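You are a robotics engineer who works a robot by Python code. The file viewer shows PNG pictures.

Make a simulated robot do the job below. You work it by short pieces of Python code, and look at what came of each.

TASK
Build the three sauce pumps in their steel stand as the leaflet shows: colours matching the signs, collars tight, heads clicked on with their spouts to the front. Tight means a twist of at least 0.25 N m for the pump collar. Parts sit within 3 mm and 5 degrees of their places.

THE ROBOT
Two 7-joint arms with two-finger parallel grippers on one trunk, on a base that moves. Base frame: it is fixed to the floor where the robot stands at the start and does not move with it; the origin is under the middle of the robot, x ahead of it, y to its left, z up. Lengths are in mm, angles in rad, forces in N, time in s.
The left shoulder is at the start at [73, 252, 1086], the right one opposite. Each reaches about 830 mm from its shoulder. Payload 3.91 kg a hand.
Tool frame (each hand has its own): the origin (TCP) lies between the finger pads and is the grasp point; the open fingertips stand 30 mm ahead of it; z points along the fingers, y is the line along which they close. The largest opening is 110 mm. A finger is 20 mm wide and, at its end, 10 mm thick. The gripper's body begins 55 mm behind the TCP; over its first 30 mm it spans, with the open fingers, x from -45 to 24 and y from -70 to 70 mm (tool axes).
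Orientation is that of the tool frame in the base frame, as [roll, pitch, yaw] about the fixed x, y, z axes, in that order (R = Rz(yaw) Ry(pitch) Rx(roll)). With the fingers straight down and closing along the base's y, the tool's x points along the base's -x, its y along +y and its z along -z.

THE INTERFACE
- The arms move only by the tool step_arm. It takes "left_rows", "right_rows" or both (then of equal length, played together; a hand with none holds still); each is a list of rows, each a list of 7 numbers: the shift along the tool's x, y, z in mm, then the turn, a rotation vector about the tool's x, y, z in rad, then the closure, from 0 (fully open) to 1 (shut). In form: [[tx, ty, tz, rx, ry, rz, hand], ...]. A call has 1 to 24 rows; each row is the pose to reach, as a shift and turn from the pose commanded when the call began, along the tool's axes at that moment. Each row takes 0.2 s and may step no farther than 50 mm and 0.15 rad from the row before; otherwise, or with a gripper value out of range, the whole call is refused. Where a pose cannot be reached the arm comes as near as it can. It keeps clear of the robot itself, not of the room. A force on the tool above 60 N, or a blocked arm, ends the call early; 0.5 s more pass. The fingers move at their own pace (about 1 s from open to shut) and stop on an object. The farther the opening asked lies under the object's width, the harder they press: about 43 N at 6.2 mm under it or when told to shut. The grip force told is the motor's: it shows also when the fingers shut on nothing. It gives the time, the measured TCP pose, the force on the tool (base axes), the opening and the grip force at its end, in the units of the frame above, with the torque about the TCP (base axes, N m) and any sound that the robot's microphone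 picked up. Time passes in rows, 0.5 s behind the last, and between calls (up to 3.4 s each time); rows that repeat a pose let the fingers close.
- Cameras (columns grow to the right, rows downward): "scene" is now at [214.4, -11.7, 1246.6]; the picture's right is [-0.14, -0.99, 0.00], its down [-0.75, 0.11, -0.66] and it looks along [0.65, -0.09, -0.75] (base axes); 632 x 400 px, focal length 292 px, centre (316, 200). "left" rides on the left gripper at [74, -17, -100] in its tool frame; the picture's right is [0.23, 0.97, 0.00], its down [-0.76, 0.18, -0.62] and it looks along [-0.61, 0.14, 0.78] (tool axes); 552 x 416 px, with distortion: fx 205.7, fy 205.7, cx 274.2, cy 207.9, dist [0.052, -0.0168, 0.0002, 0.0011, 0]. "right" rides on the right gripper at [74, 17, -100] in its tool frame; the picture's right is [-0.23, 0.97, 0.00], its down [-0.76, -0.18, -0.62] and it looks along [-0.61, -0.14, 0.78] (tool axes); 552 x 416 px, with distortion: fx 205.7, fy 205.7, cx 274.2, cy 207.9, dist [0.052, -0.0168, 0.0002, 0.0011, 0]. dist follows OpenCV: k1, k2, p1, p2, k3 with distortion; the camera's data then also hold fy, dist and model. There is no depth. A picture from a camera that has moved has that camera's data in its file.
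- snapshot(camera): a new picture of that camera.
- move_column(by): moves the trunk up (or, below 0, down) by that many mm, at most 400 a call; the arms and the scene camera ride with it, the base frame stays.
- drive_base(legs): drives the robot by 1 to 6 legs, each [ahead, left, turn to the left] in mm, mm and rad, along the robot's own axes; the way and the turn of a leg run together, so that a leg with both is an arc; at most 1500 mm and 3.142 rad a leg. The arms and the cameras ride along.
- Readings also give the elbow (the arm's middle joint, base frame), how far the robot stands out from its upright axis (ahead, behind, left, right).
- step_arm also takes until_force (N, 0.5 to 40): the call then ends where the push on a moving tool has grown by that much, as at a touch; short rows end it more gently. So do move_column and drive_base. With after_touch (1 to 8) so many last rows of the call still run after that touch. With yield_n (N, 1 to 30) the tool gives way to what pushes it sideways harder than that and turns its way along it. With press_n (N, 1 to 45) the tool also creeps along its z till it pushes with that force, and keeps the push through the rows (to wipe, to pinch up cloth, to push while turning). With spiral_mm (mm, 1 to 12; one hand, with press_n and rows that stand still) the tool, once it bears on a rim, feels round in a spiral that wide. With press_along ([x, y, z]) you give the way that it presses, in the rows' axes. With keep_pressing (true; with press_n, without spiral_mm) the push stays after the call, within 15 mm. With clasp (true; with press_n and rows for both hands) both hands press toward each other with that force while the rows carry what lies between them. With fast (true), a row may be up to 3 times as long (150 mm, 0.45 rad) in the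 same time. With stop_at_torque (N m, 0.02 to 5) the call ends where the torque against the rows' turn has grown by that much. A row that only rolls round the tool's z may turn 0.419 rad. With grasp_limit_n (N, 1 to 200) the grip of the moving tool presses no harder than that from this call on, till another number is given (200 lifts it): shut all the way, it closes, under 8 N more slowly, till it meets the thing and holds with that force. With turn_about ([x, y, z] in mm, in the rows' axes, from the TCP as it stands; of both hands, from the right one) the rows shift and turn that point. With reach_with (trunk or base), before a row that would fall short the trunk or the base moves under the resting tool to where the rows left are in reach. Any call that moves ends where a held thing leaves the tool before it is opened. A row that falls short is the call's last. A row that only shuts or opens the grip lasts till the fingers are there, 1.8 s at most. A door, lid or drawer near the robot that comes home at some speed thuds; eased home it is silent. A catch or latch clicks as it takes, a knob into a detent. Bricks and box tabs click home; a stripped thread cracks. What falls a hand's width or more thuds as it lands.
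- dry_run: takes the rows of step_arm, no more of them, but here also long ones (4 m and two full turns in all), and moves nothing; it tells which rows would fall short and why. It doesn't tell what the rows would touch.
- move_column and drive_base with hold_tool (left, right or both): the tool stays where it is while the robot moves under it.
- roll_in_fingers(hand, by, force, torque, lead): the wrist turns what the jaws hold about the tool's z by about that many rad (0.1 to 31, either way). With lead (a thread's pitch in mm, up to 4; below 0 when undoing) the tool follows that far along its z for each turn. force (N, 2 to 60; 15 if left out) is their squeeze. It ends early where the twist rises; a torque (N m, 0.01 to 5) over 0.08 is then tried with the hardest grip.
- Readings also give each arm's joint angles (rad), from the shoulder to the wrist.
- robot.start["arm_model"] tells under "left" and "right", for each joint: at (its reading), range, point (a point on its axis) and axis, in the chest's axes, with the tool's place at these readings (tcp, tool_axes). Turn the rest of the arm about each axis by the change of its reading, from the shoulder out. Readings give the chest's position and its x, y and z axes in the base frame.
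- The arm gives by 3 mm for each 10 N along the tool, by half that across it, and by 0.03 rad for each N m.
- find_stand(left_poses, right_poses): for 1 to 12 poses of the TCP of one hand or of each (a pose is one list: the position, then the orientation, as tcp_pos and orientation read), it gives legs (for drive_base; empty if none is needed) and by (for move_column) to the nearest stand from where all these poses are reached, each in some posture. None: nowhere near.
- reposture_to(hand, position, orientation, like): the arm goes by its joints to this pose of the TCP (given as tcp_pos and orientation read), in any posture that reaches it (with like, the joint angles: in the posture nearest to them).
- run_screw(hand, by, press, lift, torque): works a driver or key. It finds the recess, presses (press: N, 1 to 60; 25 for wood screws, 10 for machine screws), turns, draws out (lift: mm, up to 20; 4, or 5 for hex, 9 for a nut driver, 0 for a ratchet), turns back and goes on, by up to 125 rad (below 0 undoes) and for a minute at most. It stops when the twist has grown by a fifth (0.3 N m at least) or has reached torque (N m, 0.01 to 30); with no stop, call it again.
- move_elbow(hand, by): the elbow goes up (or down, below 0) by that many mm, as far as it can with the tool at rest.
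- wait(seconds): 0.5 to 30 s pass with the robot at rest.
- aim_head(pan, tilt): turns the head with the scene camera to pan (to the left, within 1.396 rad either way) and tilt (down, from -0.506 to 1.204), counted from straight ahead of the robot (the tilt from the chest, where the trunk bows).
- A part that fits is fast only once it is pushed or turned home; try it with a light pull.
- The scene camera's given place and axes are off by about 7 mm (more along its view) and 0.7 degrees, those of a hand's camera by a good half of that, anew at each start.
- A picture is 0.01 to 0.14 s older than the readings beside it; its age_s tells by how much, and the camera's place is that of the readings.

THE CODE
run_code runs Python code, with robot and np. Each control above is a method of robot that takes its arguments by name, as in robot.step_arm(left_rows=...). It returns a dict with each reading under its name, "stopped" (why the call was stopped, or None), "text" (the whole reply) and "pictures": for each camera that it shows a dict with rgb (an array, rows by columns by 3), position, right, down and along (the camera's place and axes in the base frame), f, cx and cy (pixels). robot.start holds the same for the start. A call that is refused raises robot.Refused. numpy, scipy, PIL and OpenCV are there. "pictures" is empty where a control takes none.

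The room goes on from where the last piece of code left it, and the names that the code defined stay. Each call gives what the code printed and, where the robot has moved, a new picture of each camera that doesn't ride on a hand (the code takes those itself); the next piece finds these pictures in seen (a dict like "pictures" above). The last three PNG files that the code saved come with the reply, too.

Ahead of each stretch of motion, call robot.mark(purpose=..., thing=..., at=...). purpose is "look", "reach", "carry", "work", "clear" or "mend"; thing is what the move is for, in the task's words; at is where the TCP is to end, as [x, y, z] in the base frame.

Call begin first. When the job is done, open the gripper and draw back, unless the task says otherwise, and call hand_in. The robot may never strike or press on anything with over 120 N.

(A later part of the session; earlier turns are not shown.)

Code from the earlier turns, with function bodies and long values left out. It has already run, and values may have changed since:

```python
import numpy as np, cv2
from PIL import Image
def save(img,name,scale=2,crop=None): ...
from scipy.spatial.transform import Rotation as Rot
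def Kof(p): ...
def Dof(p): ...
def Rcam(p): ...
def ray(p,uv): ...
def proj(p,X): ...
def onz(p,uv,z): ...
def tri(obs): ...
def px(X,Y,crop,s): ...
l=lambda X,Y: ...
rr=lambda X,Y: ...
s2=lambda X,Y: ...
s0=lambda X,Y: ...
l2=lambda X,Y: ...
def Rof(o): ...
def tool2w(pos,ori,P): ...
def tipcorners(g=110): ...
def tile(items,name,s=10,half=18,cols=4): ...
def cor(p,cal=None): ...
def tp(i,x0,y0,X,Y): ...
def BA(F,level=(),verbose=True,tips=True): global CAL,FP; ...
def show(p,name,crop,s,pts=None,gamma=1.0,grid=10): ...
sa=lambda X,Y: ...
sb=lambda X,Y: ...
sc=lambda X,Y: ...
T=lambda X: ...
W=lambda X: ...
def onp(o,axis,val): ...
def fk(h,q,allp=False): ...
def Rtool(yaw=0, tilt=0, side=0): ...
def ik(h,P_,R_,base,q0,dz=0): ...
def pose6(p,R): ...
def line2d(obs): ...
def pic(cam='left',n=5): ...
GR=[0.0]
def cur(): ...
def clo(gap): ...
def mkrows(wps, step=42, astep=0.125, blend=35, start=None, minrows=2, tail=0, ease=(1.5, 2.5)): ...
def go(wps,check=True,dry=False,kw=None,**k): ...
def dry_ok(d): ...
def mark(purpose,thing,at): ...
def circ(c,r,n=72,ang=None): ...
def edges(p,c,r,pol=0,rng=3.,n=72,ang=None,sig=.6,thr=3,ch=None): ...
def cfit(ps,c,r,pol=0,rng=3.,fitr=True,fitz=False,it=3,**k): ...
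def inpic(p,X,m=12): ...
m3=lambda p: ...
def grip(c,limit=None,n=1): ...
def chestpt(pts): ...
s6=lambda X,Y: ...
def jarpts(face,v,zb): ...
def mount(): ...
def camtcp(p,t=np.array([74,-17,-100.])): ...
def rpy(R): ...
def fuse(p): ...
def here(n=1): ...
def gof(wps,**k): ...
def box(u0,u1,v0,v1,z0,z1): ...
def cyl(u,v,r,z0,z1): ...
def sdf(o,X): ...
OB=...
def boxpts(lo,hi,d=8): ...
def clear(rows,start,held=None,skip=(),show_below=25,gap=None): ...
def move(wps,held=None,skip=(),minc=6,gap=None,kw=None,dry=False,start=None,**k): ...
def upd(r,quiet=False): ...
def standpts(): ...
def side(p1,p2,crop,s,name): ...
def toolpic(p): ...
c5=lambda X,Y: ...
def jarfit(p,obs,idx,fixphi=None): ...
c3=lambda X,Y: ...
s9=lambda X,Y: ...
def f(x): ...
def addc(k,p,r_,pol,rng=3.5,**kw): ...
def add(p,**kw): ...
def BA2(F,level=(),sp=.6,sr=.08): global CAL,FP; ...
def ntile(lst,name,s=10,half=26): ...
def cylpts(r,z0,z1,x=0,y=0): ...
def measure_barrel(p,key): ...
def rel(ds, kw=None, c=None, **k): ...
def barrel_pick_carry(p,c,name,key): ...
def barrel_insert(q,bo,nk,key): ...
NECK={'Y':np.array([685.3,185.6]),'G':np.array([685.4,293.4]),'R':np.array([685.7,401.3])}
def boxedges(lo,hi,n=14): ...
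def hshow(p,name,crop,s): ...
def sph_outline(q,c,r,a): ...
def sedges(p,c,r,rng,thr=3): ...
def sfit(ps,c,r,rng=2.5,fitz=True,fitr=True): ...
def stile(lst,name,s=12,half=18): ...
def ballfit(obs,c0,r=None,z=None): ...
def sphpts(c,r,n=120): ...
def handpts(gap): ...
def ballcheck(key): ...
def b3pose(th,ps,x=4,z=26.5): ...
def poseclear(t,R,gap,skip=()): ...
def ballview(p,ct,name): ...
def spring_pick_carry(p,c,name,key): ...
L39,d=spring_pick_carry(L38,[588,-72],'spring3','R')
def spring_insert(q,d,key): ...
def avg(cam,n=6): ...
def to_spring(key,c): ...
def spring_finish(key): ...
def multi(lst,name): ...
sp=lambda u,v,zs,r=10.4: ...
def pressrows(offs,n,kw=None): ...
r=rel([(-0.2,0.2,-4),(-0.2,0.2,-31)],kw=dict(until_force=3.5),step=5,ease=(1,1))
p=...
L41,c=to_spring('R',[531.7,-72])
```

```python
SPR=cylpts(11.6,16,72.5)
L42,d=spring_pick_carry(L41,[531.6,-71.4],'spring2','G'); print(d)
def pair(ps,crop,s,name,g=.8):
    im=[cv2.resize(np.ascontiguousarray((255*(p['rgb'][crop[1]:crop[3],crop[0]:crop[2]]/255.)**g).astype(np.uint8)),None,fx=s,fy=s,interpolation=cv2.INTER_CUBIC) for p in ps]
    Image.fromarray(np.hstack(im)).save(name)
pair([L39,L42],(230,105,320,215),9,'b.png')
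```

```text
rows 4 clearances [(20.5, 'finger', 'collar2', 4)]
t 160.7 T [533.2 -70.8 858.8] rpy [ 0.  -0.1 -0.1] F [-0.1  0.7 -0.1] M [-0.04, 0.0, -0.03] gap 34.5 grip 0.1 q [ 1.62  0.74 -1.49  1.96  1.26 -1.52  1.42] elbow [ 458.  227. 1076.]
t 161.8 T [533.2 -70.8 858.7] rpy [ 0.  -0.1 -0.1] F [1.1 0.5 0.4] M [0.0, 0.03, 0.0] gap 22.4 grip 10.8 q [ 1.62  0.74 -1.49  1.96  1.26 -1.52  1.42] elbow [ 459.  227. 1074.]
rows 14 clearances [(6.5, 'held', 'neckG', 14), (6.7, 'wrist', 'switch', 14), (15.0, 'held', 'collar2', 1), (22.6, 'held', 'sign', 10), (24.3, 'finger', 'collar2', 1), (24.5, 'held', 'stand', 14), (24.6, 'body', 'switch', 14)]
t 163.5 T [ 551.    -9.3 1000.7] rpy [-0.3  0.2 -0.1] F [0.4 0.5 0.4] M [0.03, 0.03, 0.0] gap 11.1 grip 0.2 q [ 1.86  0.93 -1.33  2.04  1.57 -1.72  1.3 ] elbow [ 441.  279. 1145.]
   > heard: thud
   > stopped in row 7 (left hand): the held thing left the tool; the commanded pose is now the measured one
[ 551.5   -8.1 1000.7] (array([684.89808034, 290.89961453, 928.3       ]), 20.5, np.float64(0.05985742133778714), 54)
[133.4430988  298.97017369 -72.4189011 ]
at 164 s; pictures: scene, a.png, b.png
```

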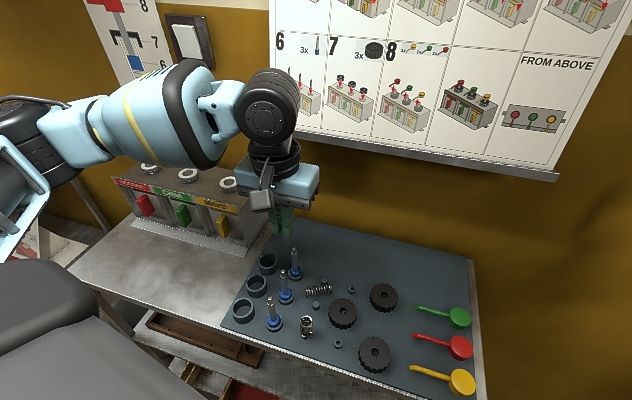

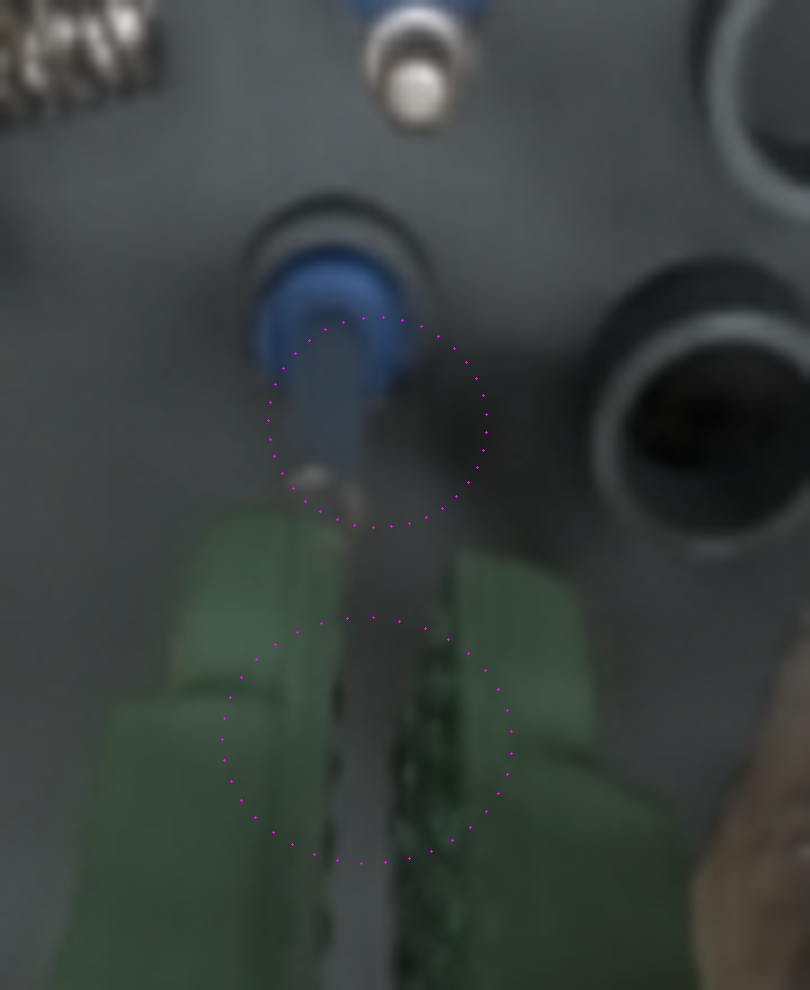

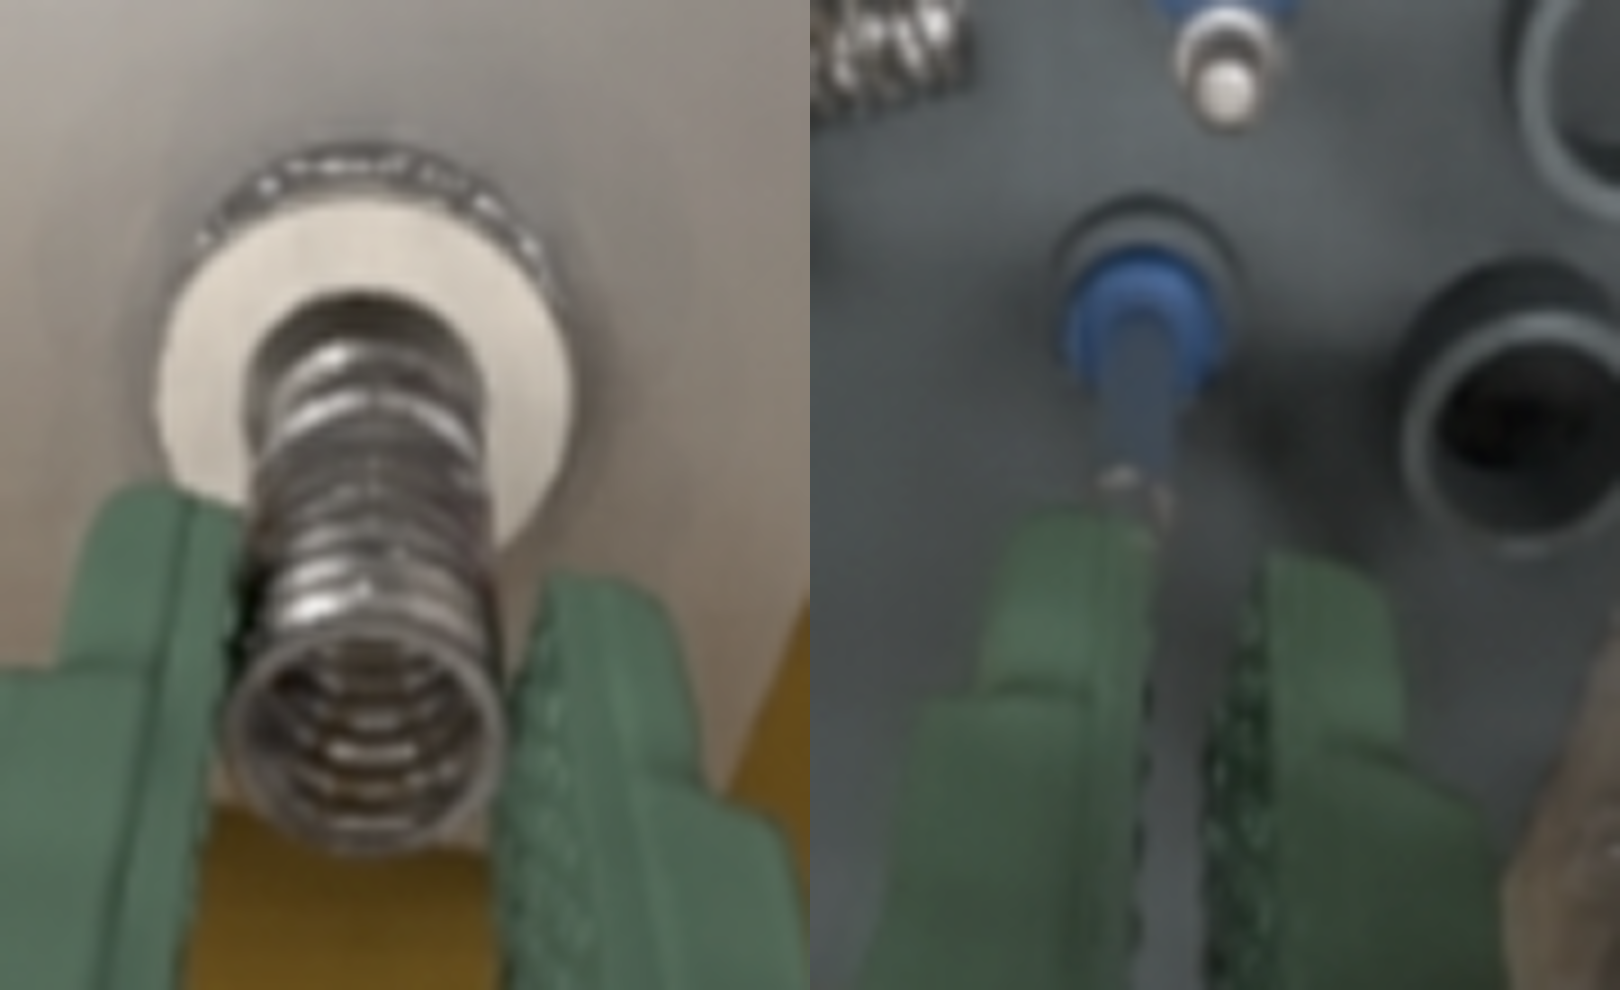

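```python
L43=fuse(pic(n=8)); S13=pic('scene',8)
show(L43,'a.png',(140,30,330,190),8,gamma=.7)
show(S13,'b.png',(265,240,395,350),11,gamma=.8)
```

```text
at 164 s; pictures: a.png, b.png
```

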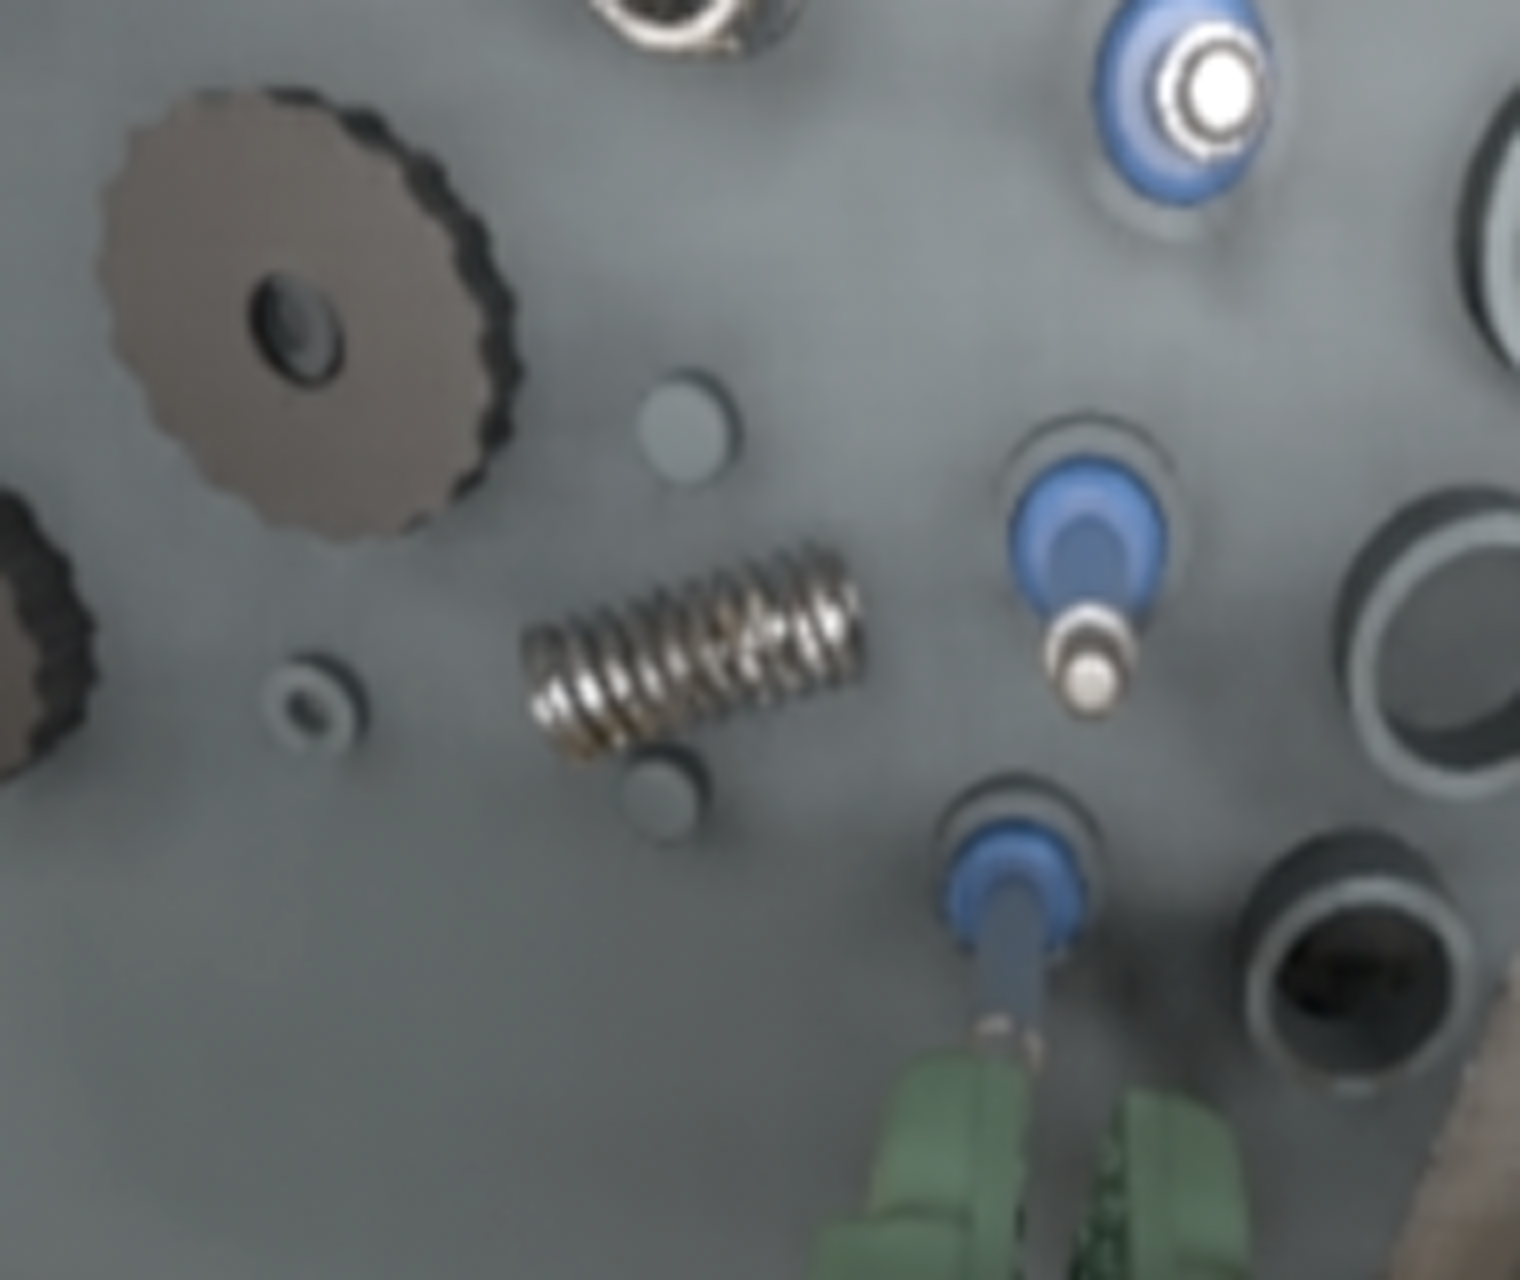

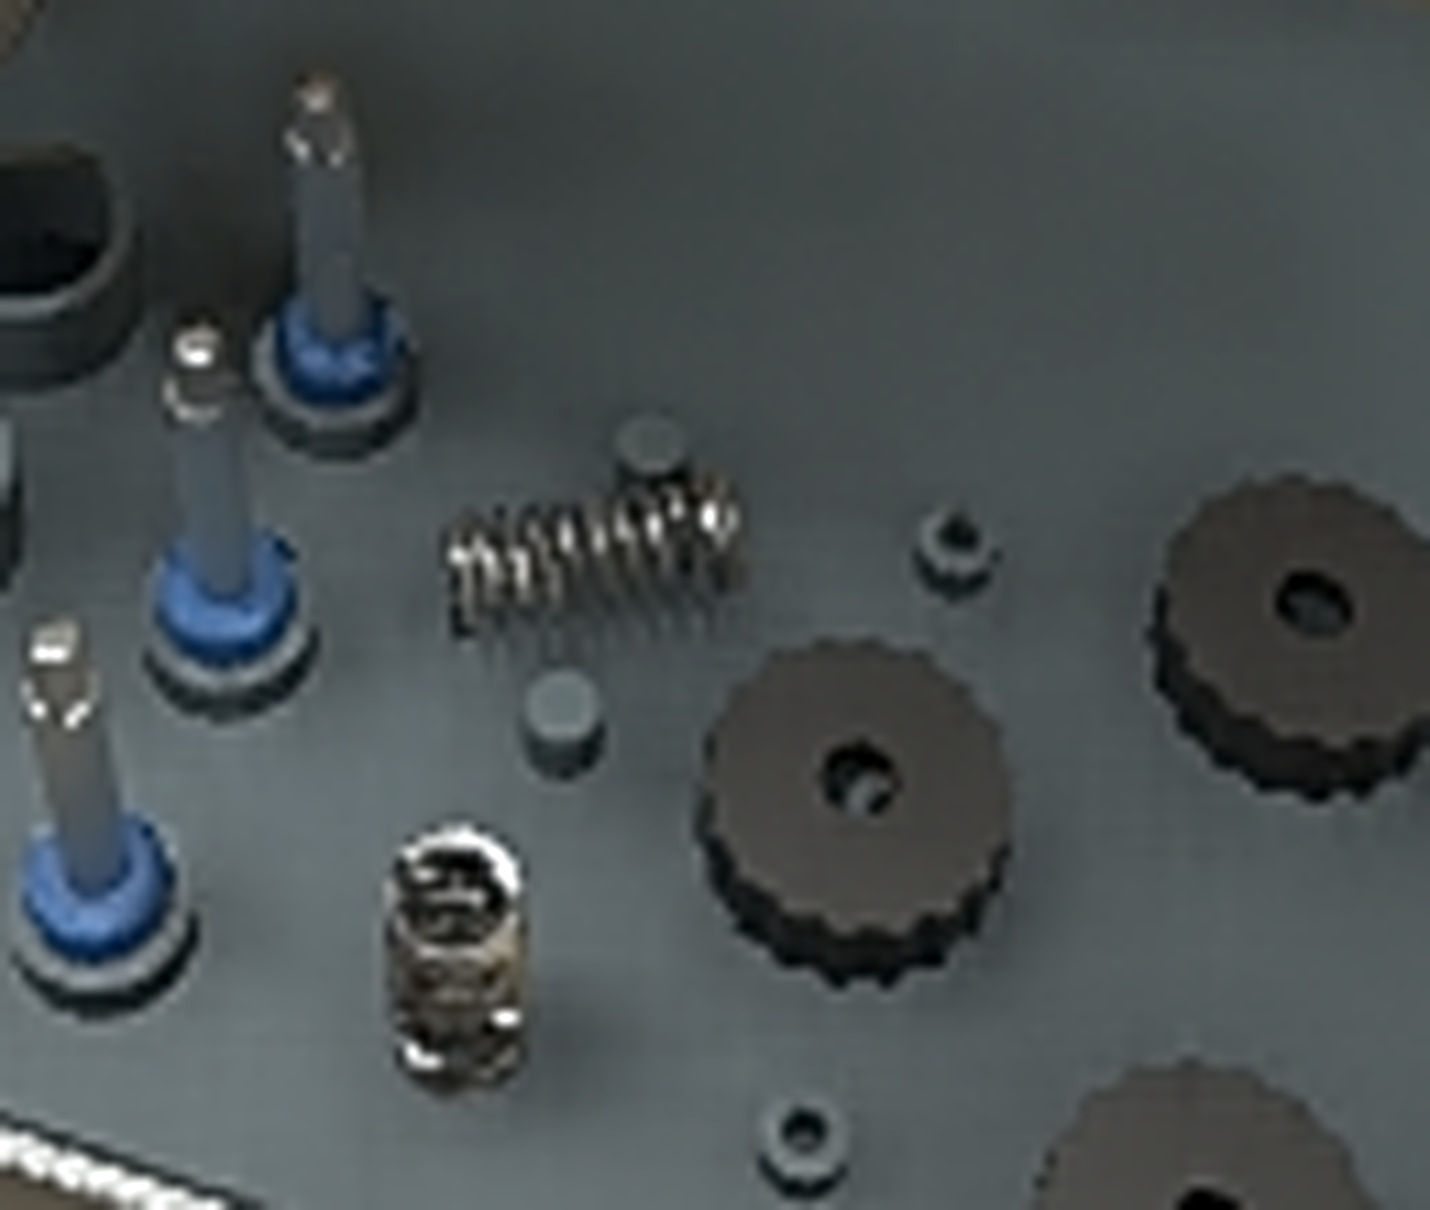

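```python
h=lambda X,Y:(L43,px(X,Y,(140,30),8)); s_=lambda X,Y:(S13,px(X,Y,(265,240),11))
for n_,o in dict(peg2=[h(686,428),s_(563,703)],peg3=[h(660,797),s_(650,443)],ring=[h(310,708),s_(958,535)]).items():
    X,e=tri([(cor(p),uv) for p,uv in o]); print(n_,T(X).round(1),e)
print('peg r',cfit(L43,[532,-72,798],7,0,rng=2))
za=799
print('ends hand',onp(h(545,697),2,za),onp(h(845,610),2,za),'scene',onp(s_(738,535),2,za),onp(s_(452,577),2,za))
print('sides hand',[onp(h(*q),2,za) for q in[(540,622),(680,580),(815,543),(580,765),(720,722),(860,682)]])
```

```text
peg2 [530.7 -72.6 803.5] [[0.0, -0.0], [0.0, -0.0]]
peg3 [586.3 -72.4 804.6] [[0.3, -0.3], [0.2, -0.2]]
ring [ 587.4 -132.2  800.6] [[0.0, -0.1], [0.0, -0.0]]
peg r (array([532.51102897, -74.01790859, 798.        ]), np.float64(6.420364329545814), np.float64(0.1426670798395347), 72)
ends hand [576.7 -93.9 799. ] [551.3 -45.8 799. ] scene [575.4 -92.7 799. ] [550.5 -44.4 799. ]
sides hand [array([564.9, -95. , 799. ]), array([553.1, -72.8, 799. ]), array([542.6, -51.9, 799. ]), array([586.6, -87.7, 799. ]), array([573.7, -64.4, 799. ]), array([561.7, -41.8, 799. ])]
at 164 s; pictures: none, as the robot has not moved
```

```python
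OB['mat']=box(440,757,-366,92,770,788)
OB['peg2']=cyl(531.7,-72,6.7,785,803); OB['peg3']=cyl(588.5,-72,6.7,785,803)
aS=np.array([-0.46,0.888]); eS=np.array([576,-93.3]); cS=eS+32.5*aS
RS=Rtool(-62.6,0); RH=Rtool(-180,-90)
print(T(RH.T).round(2)); print(poseclear([*cS,822],RS,24))
s=here()
rows=mkrows([([*cS,865],RS),([*cS,822],RS),([*cS,930],RS),([570,100,1010],Rtool(-120,-45)),([620,290,1000],RH),([662,293,952],RH)],start=s,step=100,astep=.3)
print(len(rows),robot.dry_run(left_rows=rows)['text'])
print(poseclear([662,293,942],RH,22))
mark('mend','spring',[*cS,822])
move([([555,-50,950],Rtool(-40,0),clo(27),20),([*cS,862],RS,clo(27))],step=30)
L44=fuse(pic(n=8)); print(T(L44['tcp']).round(1),rpy(L44['R']))
def sprpts(e,a,z,r=10.4,L=54.3):
    n=np.array([a[1],-a[0]]); return W([[*(e+a*s+n*r*np.cos(t)),z+r*np.sin(t)] for s in(0,L) for t in np.linspace(0,6.28,30)])
show(L44,'a.png',(205,90,345,215),9,gamma=.7,pts=np.r_[sprpts(eS,aS,799),circ([531.7,-72,803],6.7,24),circ([588.5,-72,803],6.7,24)])
```

```text
[[ 0.  0.  1.]
 [ 0. -1.  0.]
 [ 1.  0. -0.]]
[(0.1, 'finger', 'peg2'), (2.9, 'finger', 'peg3'), (4.0, 'finger', 'mat'), (8.5, 'body', 'rod3'), (10.0, 'finger', 'table')]
Traceback (most recent call last):
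  File "code85", line 9, in <module>
    print(len(rows),robot.dry_run(left_rows=rows)['text'])
                    ~~~~~~~~~~~~~^^^^^^^^^^^^^^^^
Refused: the rows must be a list of 1 to 24 entries
at 164 s; pictures: none, as the robot has not moved
```

```python
def wprows(wps,s=None):
    p0,R0_=here() if s is None else s
    return [list(map(float,R0_.T@(W(p)-p0)))+list(map(float,Rot.from_matrix(R0_.T@R).as_rotvec()))+[GR[0]] for p,R in wps]
print(robot.dry_run(left_rows=wprows([([*cS,865],RS),([*cS,822],RS),([*cS,930],RS),([570,50,1000],Rtool(-100,-30)),([590,180,1010],Rtool(-140,-60)),([620,290,1000],Rtool(-178,-88)),([662,293,945],Rtool(-178,-88))]))['text'])
print(poseclear([662,293,942],RH,22))
```

```text
every row is in reach
[(2.5, 'finger', 'neckG'), (3.5, 'finger', 'sign'), (16.0, 'body', 'sign'), (17.0, 'body', 'stand'), (20.5, 'finger', 'stand')]
at 164 s; pictures: scene
```

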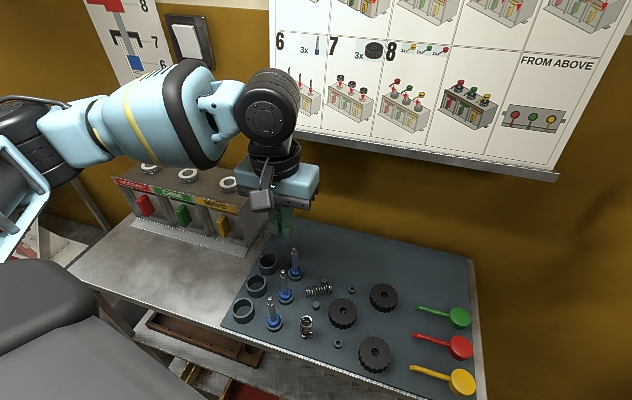

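```python
mark('mend','spring',[*cS,822])
move([([557,-55,945],Rtool(-45,0),clo(26),20),([*cS,860],RS,clo(26))],step=30,astep=.14)
L44=fuse(pic(n=8)); print(T(L44['tcp']).round(1),rpy(L44['R']))
def sprpts(e,a,z,r=10.4,L=54.3):
    n=np.array([a[1],-a[0]]); return W([[*(e+a*s+n*r*np.cos(t)),z+r*np.sin(t)] for s in(0,L) for t in np.linspace(0,6.28,30)])
show(L44,'a.png',(205,90,345,215),9,gamma=.7,pts=np.r_[sprpts(eS,aS,799),circ([531.7,-72,803],6.7,24),circ([588.5,-72,803],6.7,24)])
```

```text
rows 11 clearances [(24.6, 'finger', 'rod3', 9)]
t 166.6 T [560.3 -64.1 860.3] rpy [  0.1  -0.2 -62.6] F [-0.7  0.9 -0.6] M [0.0, 0.01, 0.0] gap 25.8 grip 0.1 q [ 1.64  0.74 -1.5   1.87  1.28 -1.49  0.24] elbow [ 460.  226. 1083.]
[560.4 -64.2 861.3] [  0.06  -0.17 -62.62]
at 167 s; pictures: scene, a.png
```

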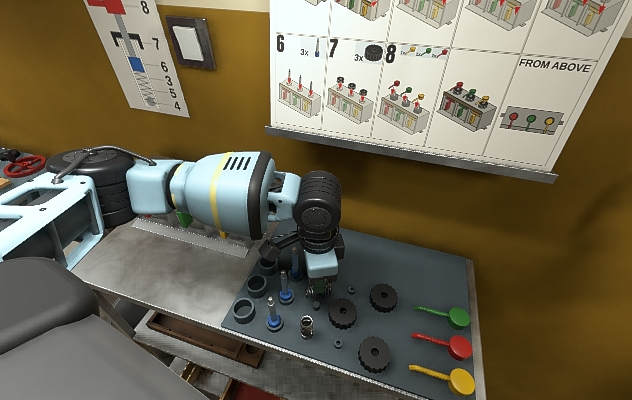

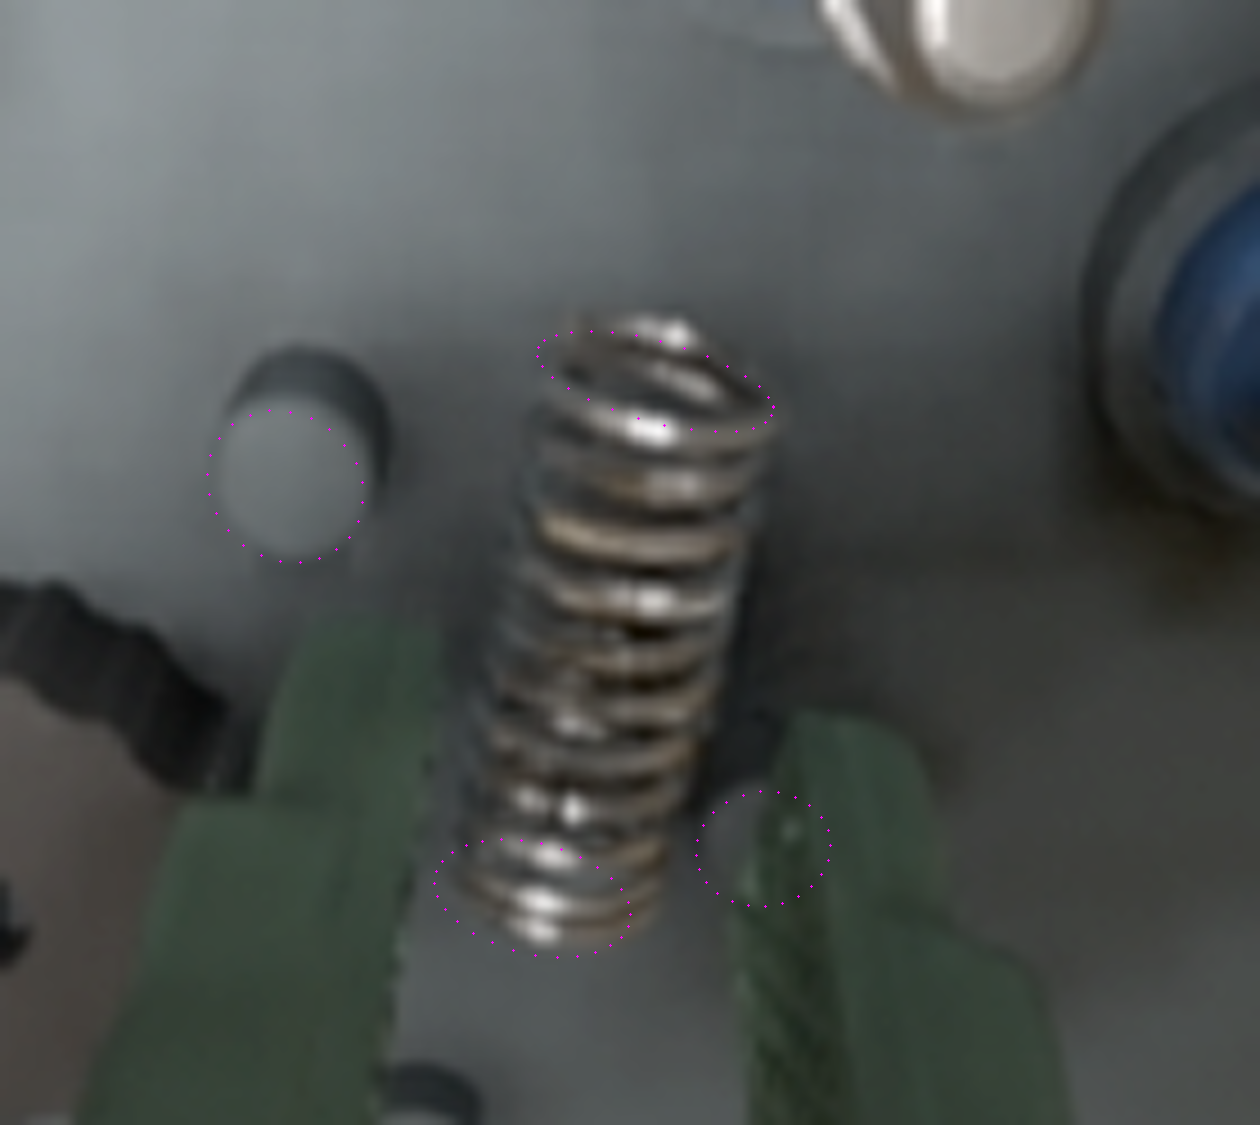

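```python
h=lambda X,Y:(L44,px(X,Y,(205,90),9))
e0=onp(h(558,893),2,799)[:2]; e1=onp(h(657,378),2,799)[:2]; aS=(e1-e0)/np.linalg.norm(e1-e0); eS=e0
p2=onp(h(295,478),2,803)[:2]; p3=onp(h(766,842),2,803)[:2]; nS=np.array([aS[1],-aS[0]])
print(e0,e1,np.linalg.norm(e1-e0),np.degrees(np.arctan2(-aS[1],-aS[0])),'peg2 s,l',(p2-e0)@aS,(p2-e0)@nS,'peg3',(p3-e0)@aS,(p3-e0)@nS)
yawS=np.degrees(np.arctan2(-aS[1],-aS[0])); RS=Rtool(yawS,0); cS=eS+33*aS+0.5*nS
move([([*cS,842],RS,None,4),([*cS,822],RS)],start=(L44['tcp'],L44['R']),step=6,minc=-3,kw=dict(until_force=3),ease=(1,1))
L45=fuse(pic(n=8)); print(T(L45['tcp']).round(1),rpy(L45['R']))
show(L45,'a.png',(205,110,345,235),9,gamma=.7,pts=sprpts(eS,aS,799))
```

```text
[577.8 -91.3] [551.  -44.9] 53.58357957434346 -59.98986235968184 peg2 s,l 40.84534884354662 -29.529942056309302 peg3 12.340347644796195 19.022245398626694
rows 8 clearances [(0.3, 'finger', 'peg2', 6), (4.0, 'finger', 'mat', 8), (4.9, 'body', 'rod3', 6), (5.0, 'finger', 'peg3', 6), (10.0, 'finger', 'table', 8), (13.6, 'finger', 'collar2', 8), (15.7, 'finger', 'pcup3', 8)]
t 168.7 T [561.8 -62.6 820.9] rpy [  0.2   0.1 -60.2] F [ 0.3  0.  -0.8] M [0.01, 0.03, -0.02] gap 25.8 grip 0.0 q [ 1.57  0.72 -1.52  1.81  1.22 -1.44  0.26] elbow [ 455.  221. 1064.]
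[561.6 -62.9 820.9] [  0.14  -0.01 -60.19]
at 169 s; pictures: scene, a.png
```

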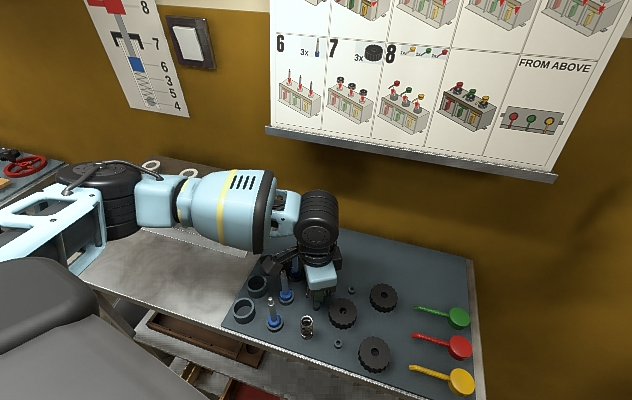

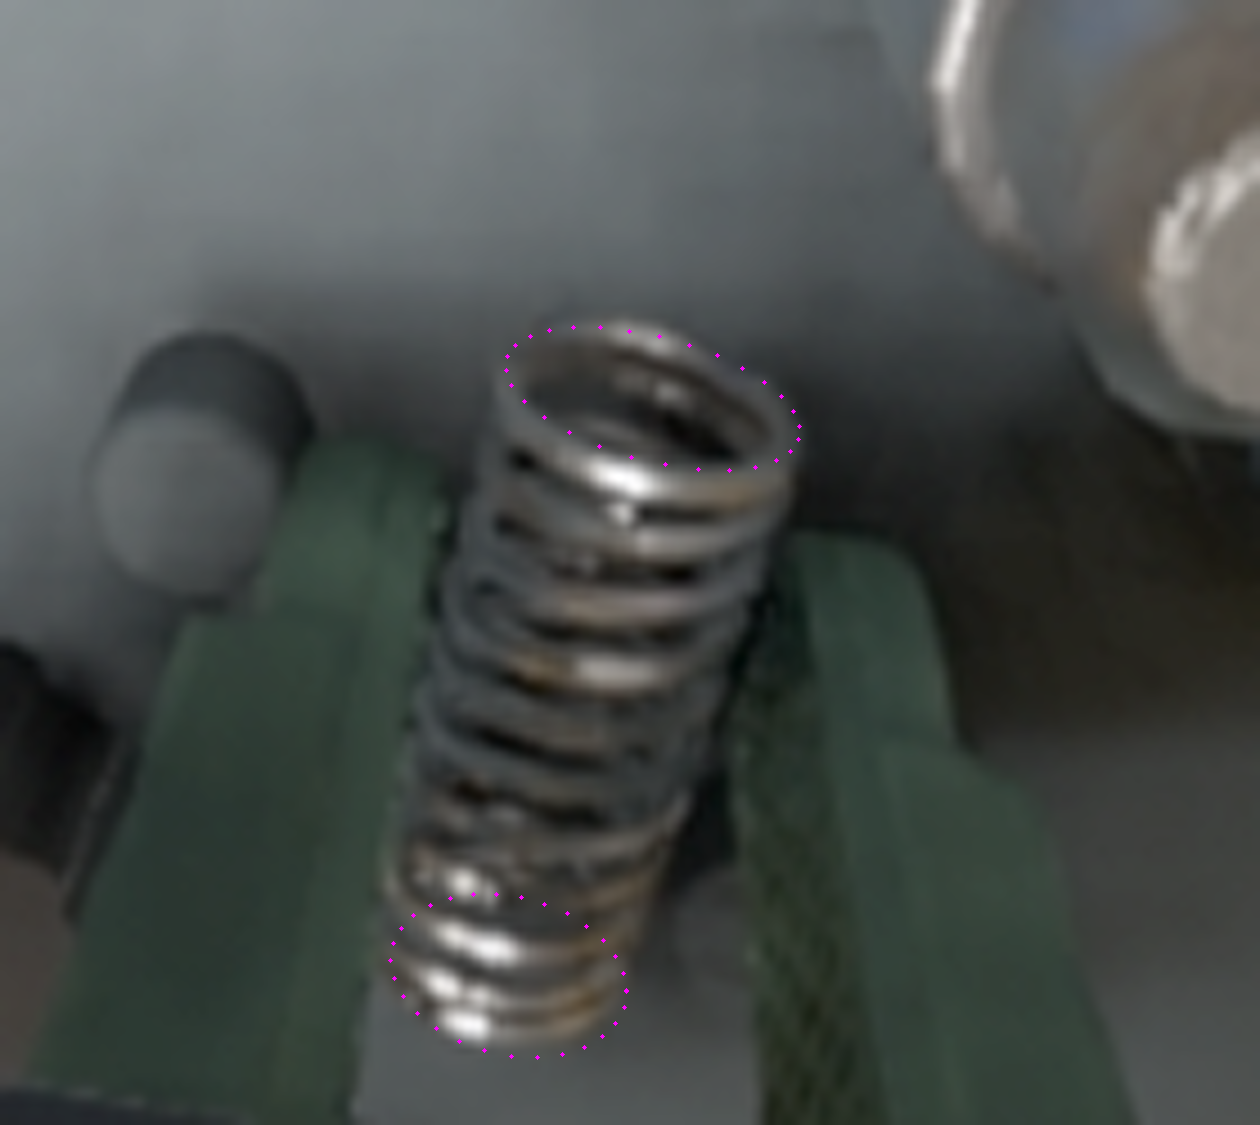

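```python
grip(1.0,limit=30)
mark('mend','spring',[*cS,900])
r=rel([(0,0,78)],step=22,ease=(2,2))
L46=fuse(pic(n=8)); print(T(L46['tcp']).round(1),rpy(L46['R']))
pair([L45,L46],(225,130,315,235),8,'a.png',g=.7)
```

```text
t 169.3 T [561.6 -62.7 820.8] rpy [  0.2   0.1 -60.2] F [0.2 0.8 0.9] M [-0.02, -0.01, 0.0] gap 21.9 grip 27.6 q [ 1.57  0.72 -1.52  1.81  1.22 -1.44  0.26] elbow [ 455.  221. 1064.]
t 171.0 T [561.9 -62.5 899.8] rpy [  0.2   0.1 -60.2] F [-0.   0.3 -1.1] M [0.0, 0.0, -0.01] gap 21.9 grip 27.4 q [ 1.7   0.76 -1.46  1.91  1.35 -1.56  0.29] elbow [ 463.  228. 1098.]
[561.6 -62.6 899.4] [  0.12   0.02 -60.17]
at 171 s; pictures: scene, a.png
```

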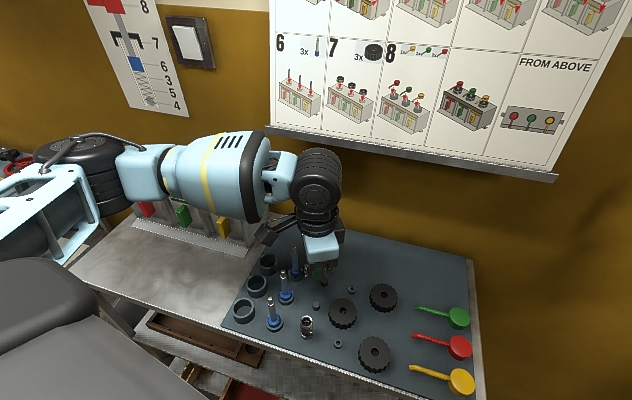

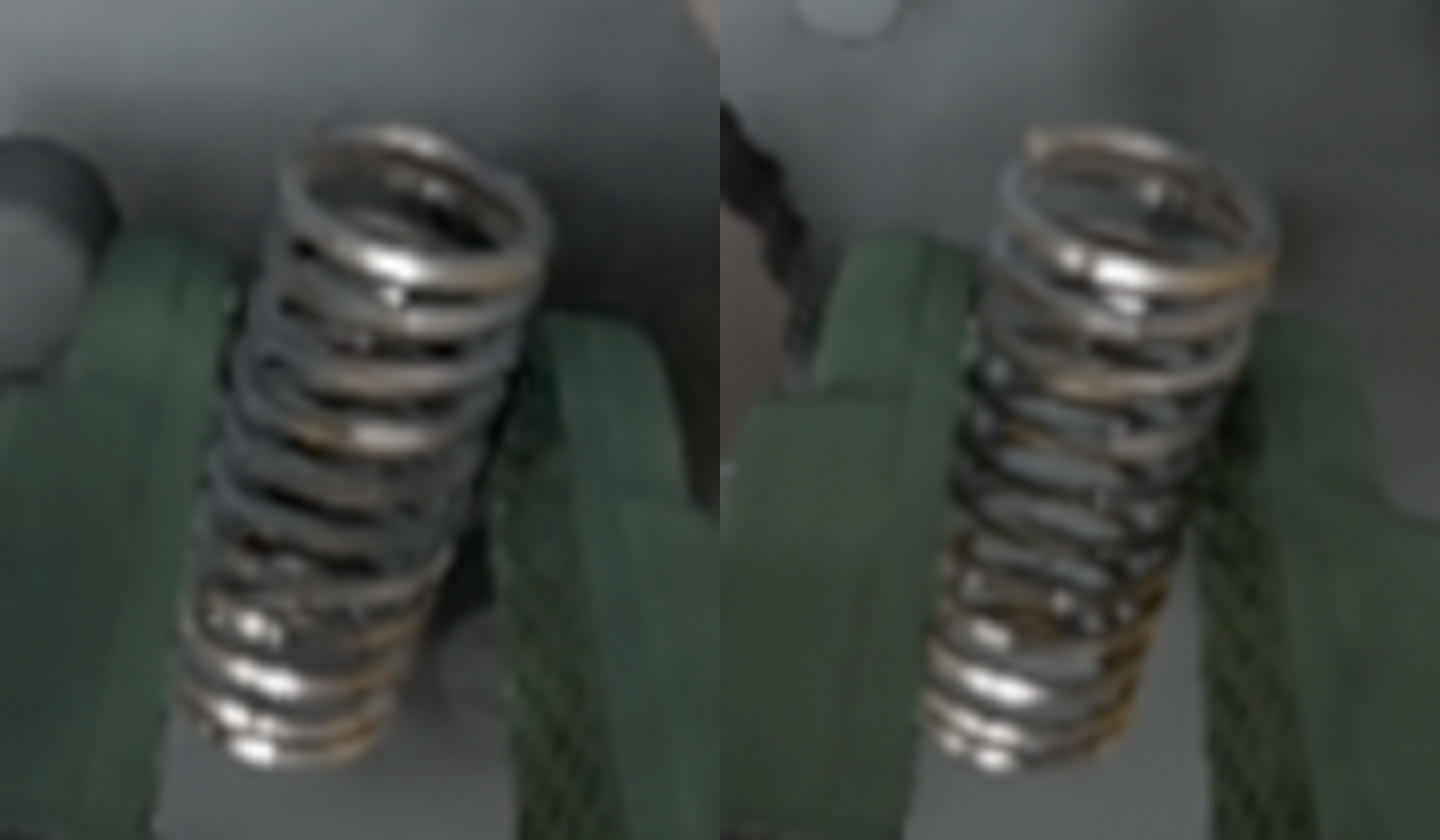

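```python
from scipy.spatial.transform import Slerp
RH=Rtool(-180,-90)
sl=Slerp([0,1],Rot.from_matrix([L46['R'],RH])); Rs=lambda f:sl(f).as_matrix()
SPH=np.array([[x,11.4*np.cos(a),21.9+11.4*np.sin(a)] for a in np.linspace(0,6.28,12) for x in np.linspace(-32.5,21,8)])
tH=np.array([NECK['G'][0]-21.9,NECK['G'][1],967])
w=[([562,-40,965],Rs(.14),None,30),([575,140,1005],Rs(.6),None,40),([635,285,995],Rs(.96),None,20),(tH,RH)]
mark('carry','spring',tH)
move(w,held=SPH,gap=22,step=40,astep=.135,minc=4)
L47=fuse(pic(n=8)); print(T(L47['tcp']).round(1),T(L47['R'].T).round(3))
S14=pic('scene',8)
t=T(L47['tcp']); sb_=t+[21.9,0,-32.5]
show(L47,'a.png',(205,130,335,260),9,gamma=.7,pts=np.r_[circ([*NECK['G'],928.5],12.3,36),circ([*NECK['G'],928.5],20.5,36),circ(sb_,10.4,36),circ(sb_+[0,0,53.5],10.4,36)])
show(S14,'b.png',(110,100,230,200),10,gamma=.8,pts=np.r_[circ([*NECK['G'],928.5],20.5,36),circ(sb_,10.4,36),circ(sb_+[0,0,53.5],10.4,36)])
```

```text
rows 21 clearances [(5.5, 'held', 'neckG', 21), (14.5, 'body', 'sign', 21), (19.0, 'body', 'stand', 21), (23.5, 'held', 'stand', 21), (24.4, 'finger', 'rod3', 2)]
t 175.6 T [663.7 293.2 965.3] rpy [-29.7  89.5 150.6] F [-0.1  0.1 -0.8] M [0.01, 0.01, -0.02] gap 21.5 grip 24.4 q [ 2.02  1.6  -2.27  1.9  -0.96 -0.82 -0.67] elbow [ 253.  402. 1152.]
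[663.1 293.5 965.5] [[ 0.008 -0.004  1.   ]
 [ 0.006 -1.    -0.004]
 [ 1.     0.006 -0.008]]
at 176 s; pictures: scene, a.png, b.png
```

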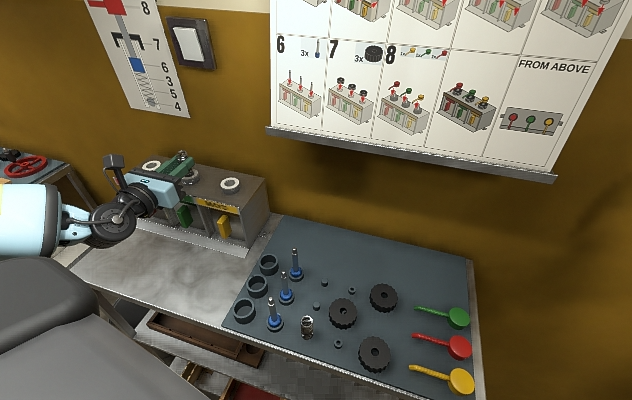

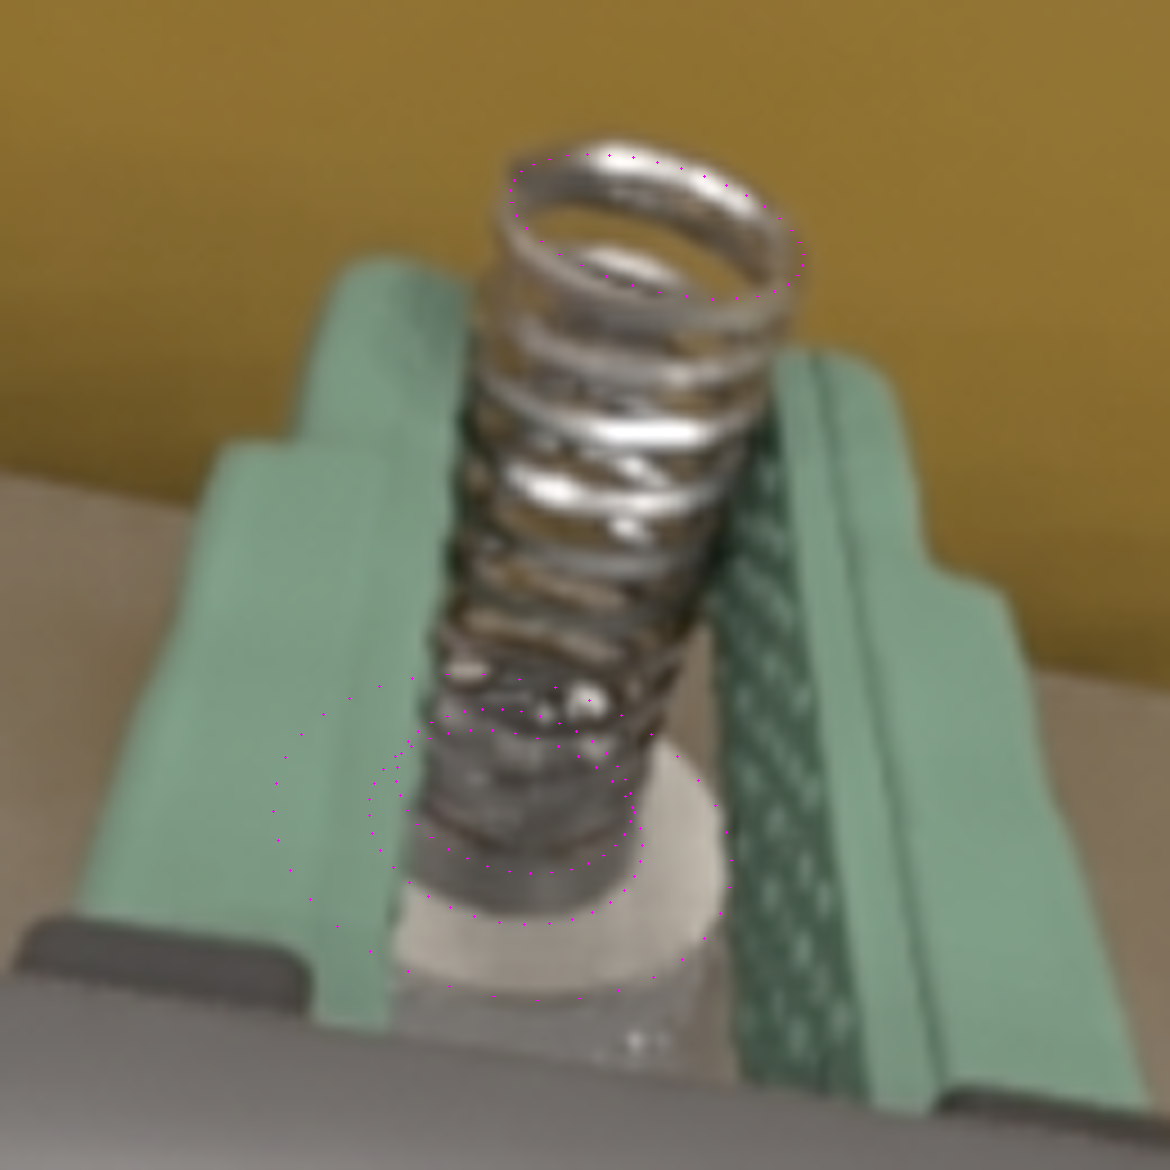

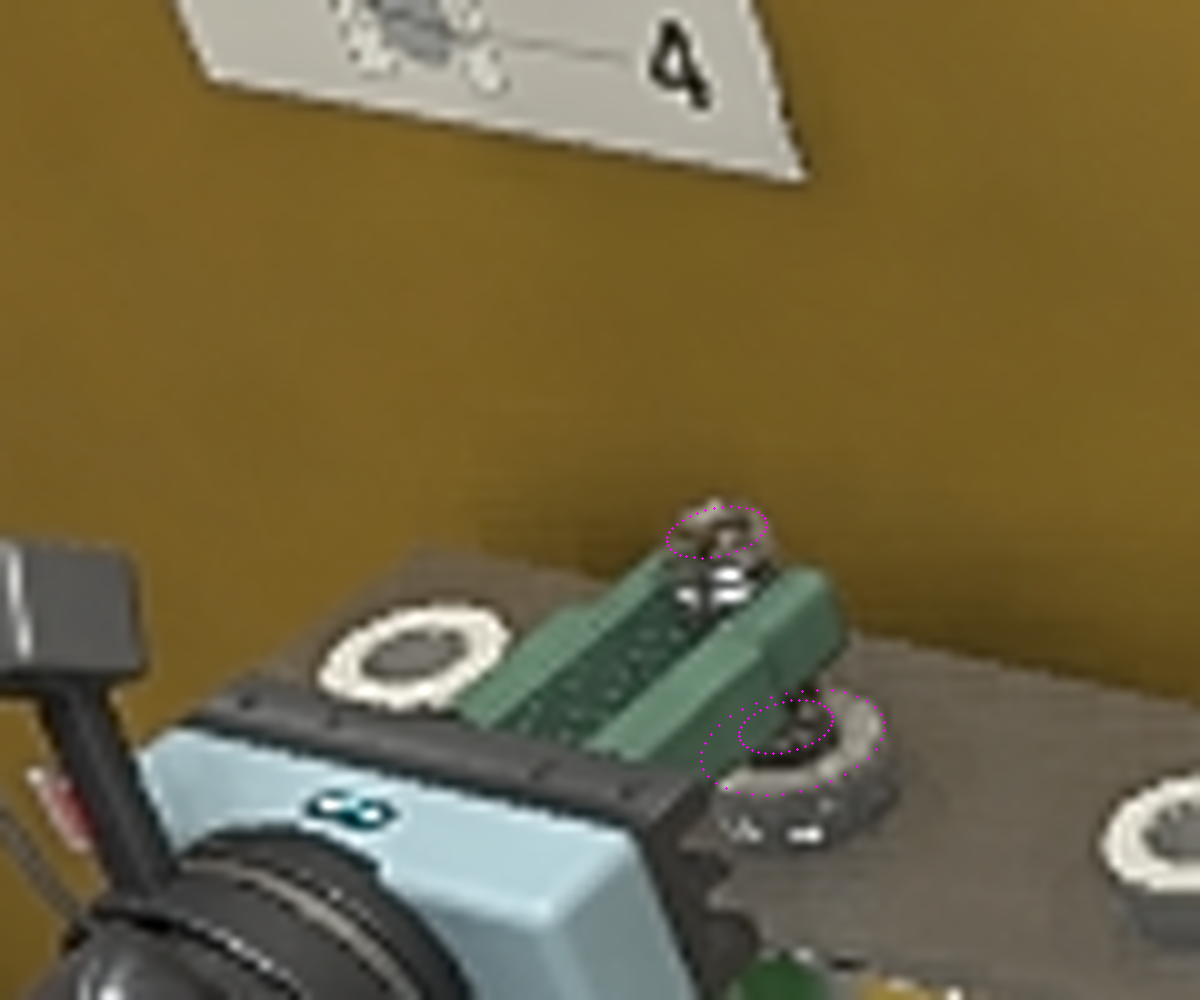

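```python
print(here()); print(GR)
print({k:(type(v), getattr(v,'shape',None)) for k,v in OB.items()})
```

```text
(array([677.81593908, 257.81992631, 965.54702197]), array([[ 0.00732172, -0.04770375,  0.99883469],
       [-0.00450238, -0.99885291, -0.04767162],
       [ 0.99996306, -0.0041481 , -0.0075281 ]]))
[1.0]
{'table': (<class 'tuple'>, None), 'stand': (<class 'tuple'>, None), 'sign': (<class 'tuple'>, None), 'ledge': (<class 'tuple'>, None), 'leaflet': (<class 'tuple'>, None), 'wall': (<class 'tuple'>, None), 'neckY': (<class 'tuple'>, None), 'neckG': (<class 'tuple'>, None), 'neckR': (<class 'tuple'>, None), 'rod1': (<class 'tuple'>, None), 'spring1': (<class 'tuple'>, None), 'head1': (<class 'tuple'>, None), 'collar1': (<class 'tuple'>, None), 'rod2': (<class 'tuple'>, None), 'head2': (<class 'tuple'>, None), 'collar2': (<class 'tuple'>, None), 'rod3': (<class 'tuple'>, None), 'head3': (<class 'tuple'>, None), 'collar3': (<class 'tuple'>, None), 'switch': (<class 'tuple'>, None), 'ledge2': (<class 'tuple'>, None), 'ledge3': (<class 'tuple'>, None), 'mat': (<class 'tuple'>, None), 'cup1': (<class 'tuple'>, None), 'pcup1': (<class 'tuple'>, None), 'spout1': (<class 'tuple'>, None), 'cup2': (<class 'tuple'>, None), 'pcup2': (<class 'tuple'>, None), 'spout2': (<class 'tuple'>, None), 'cup3': (<class 'tuple'>, None), 'pcup3': (<class 'tuple'>, None), 'spout3': (<class 'tuple'>, None), 'handles': (<class 'tuple'>, None), 'bolt': (<class 'tuple'>, None), 'peg2': (<class 'tuple'>, None), 'peg3': (<class 'tuple'>, None)}
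at 176 s; pictures: none, as the robot has not moved
```

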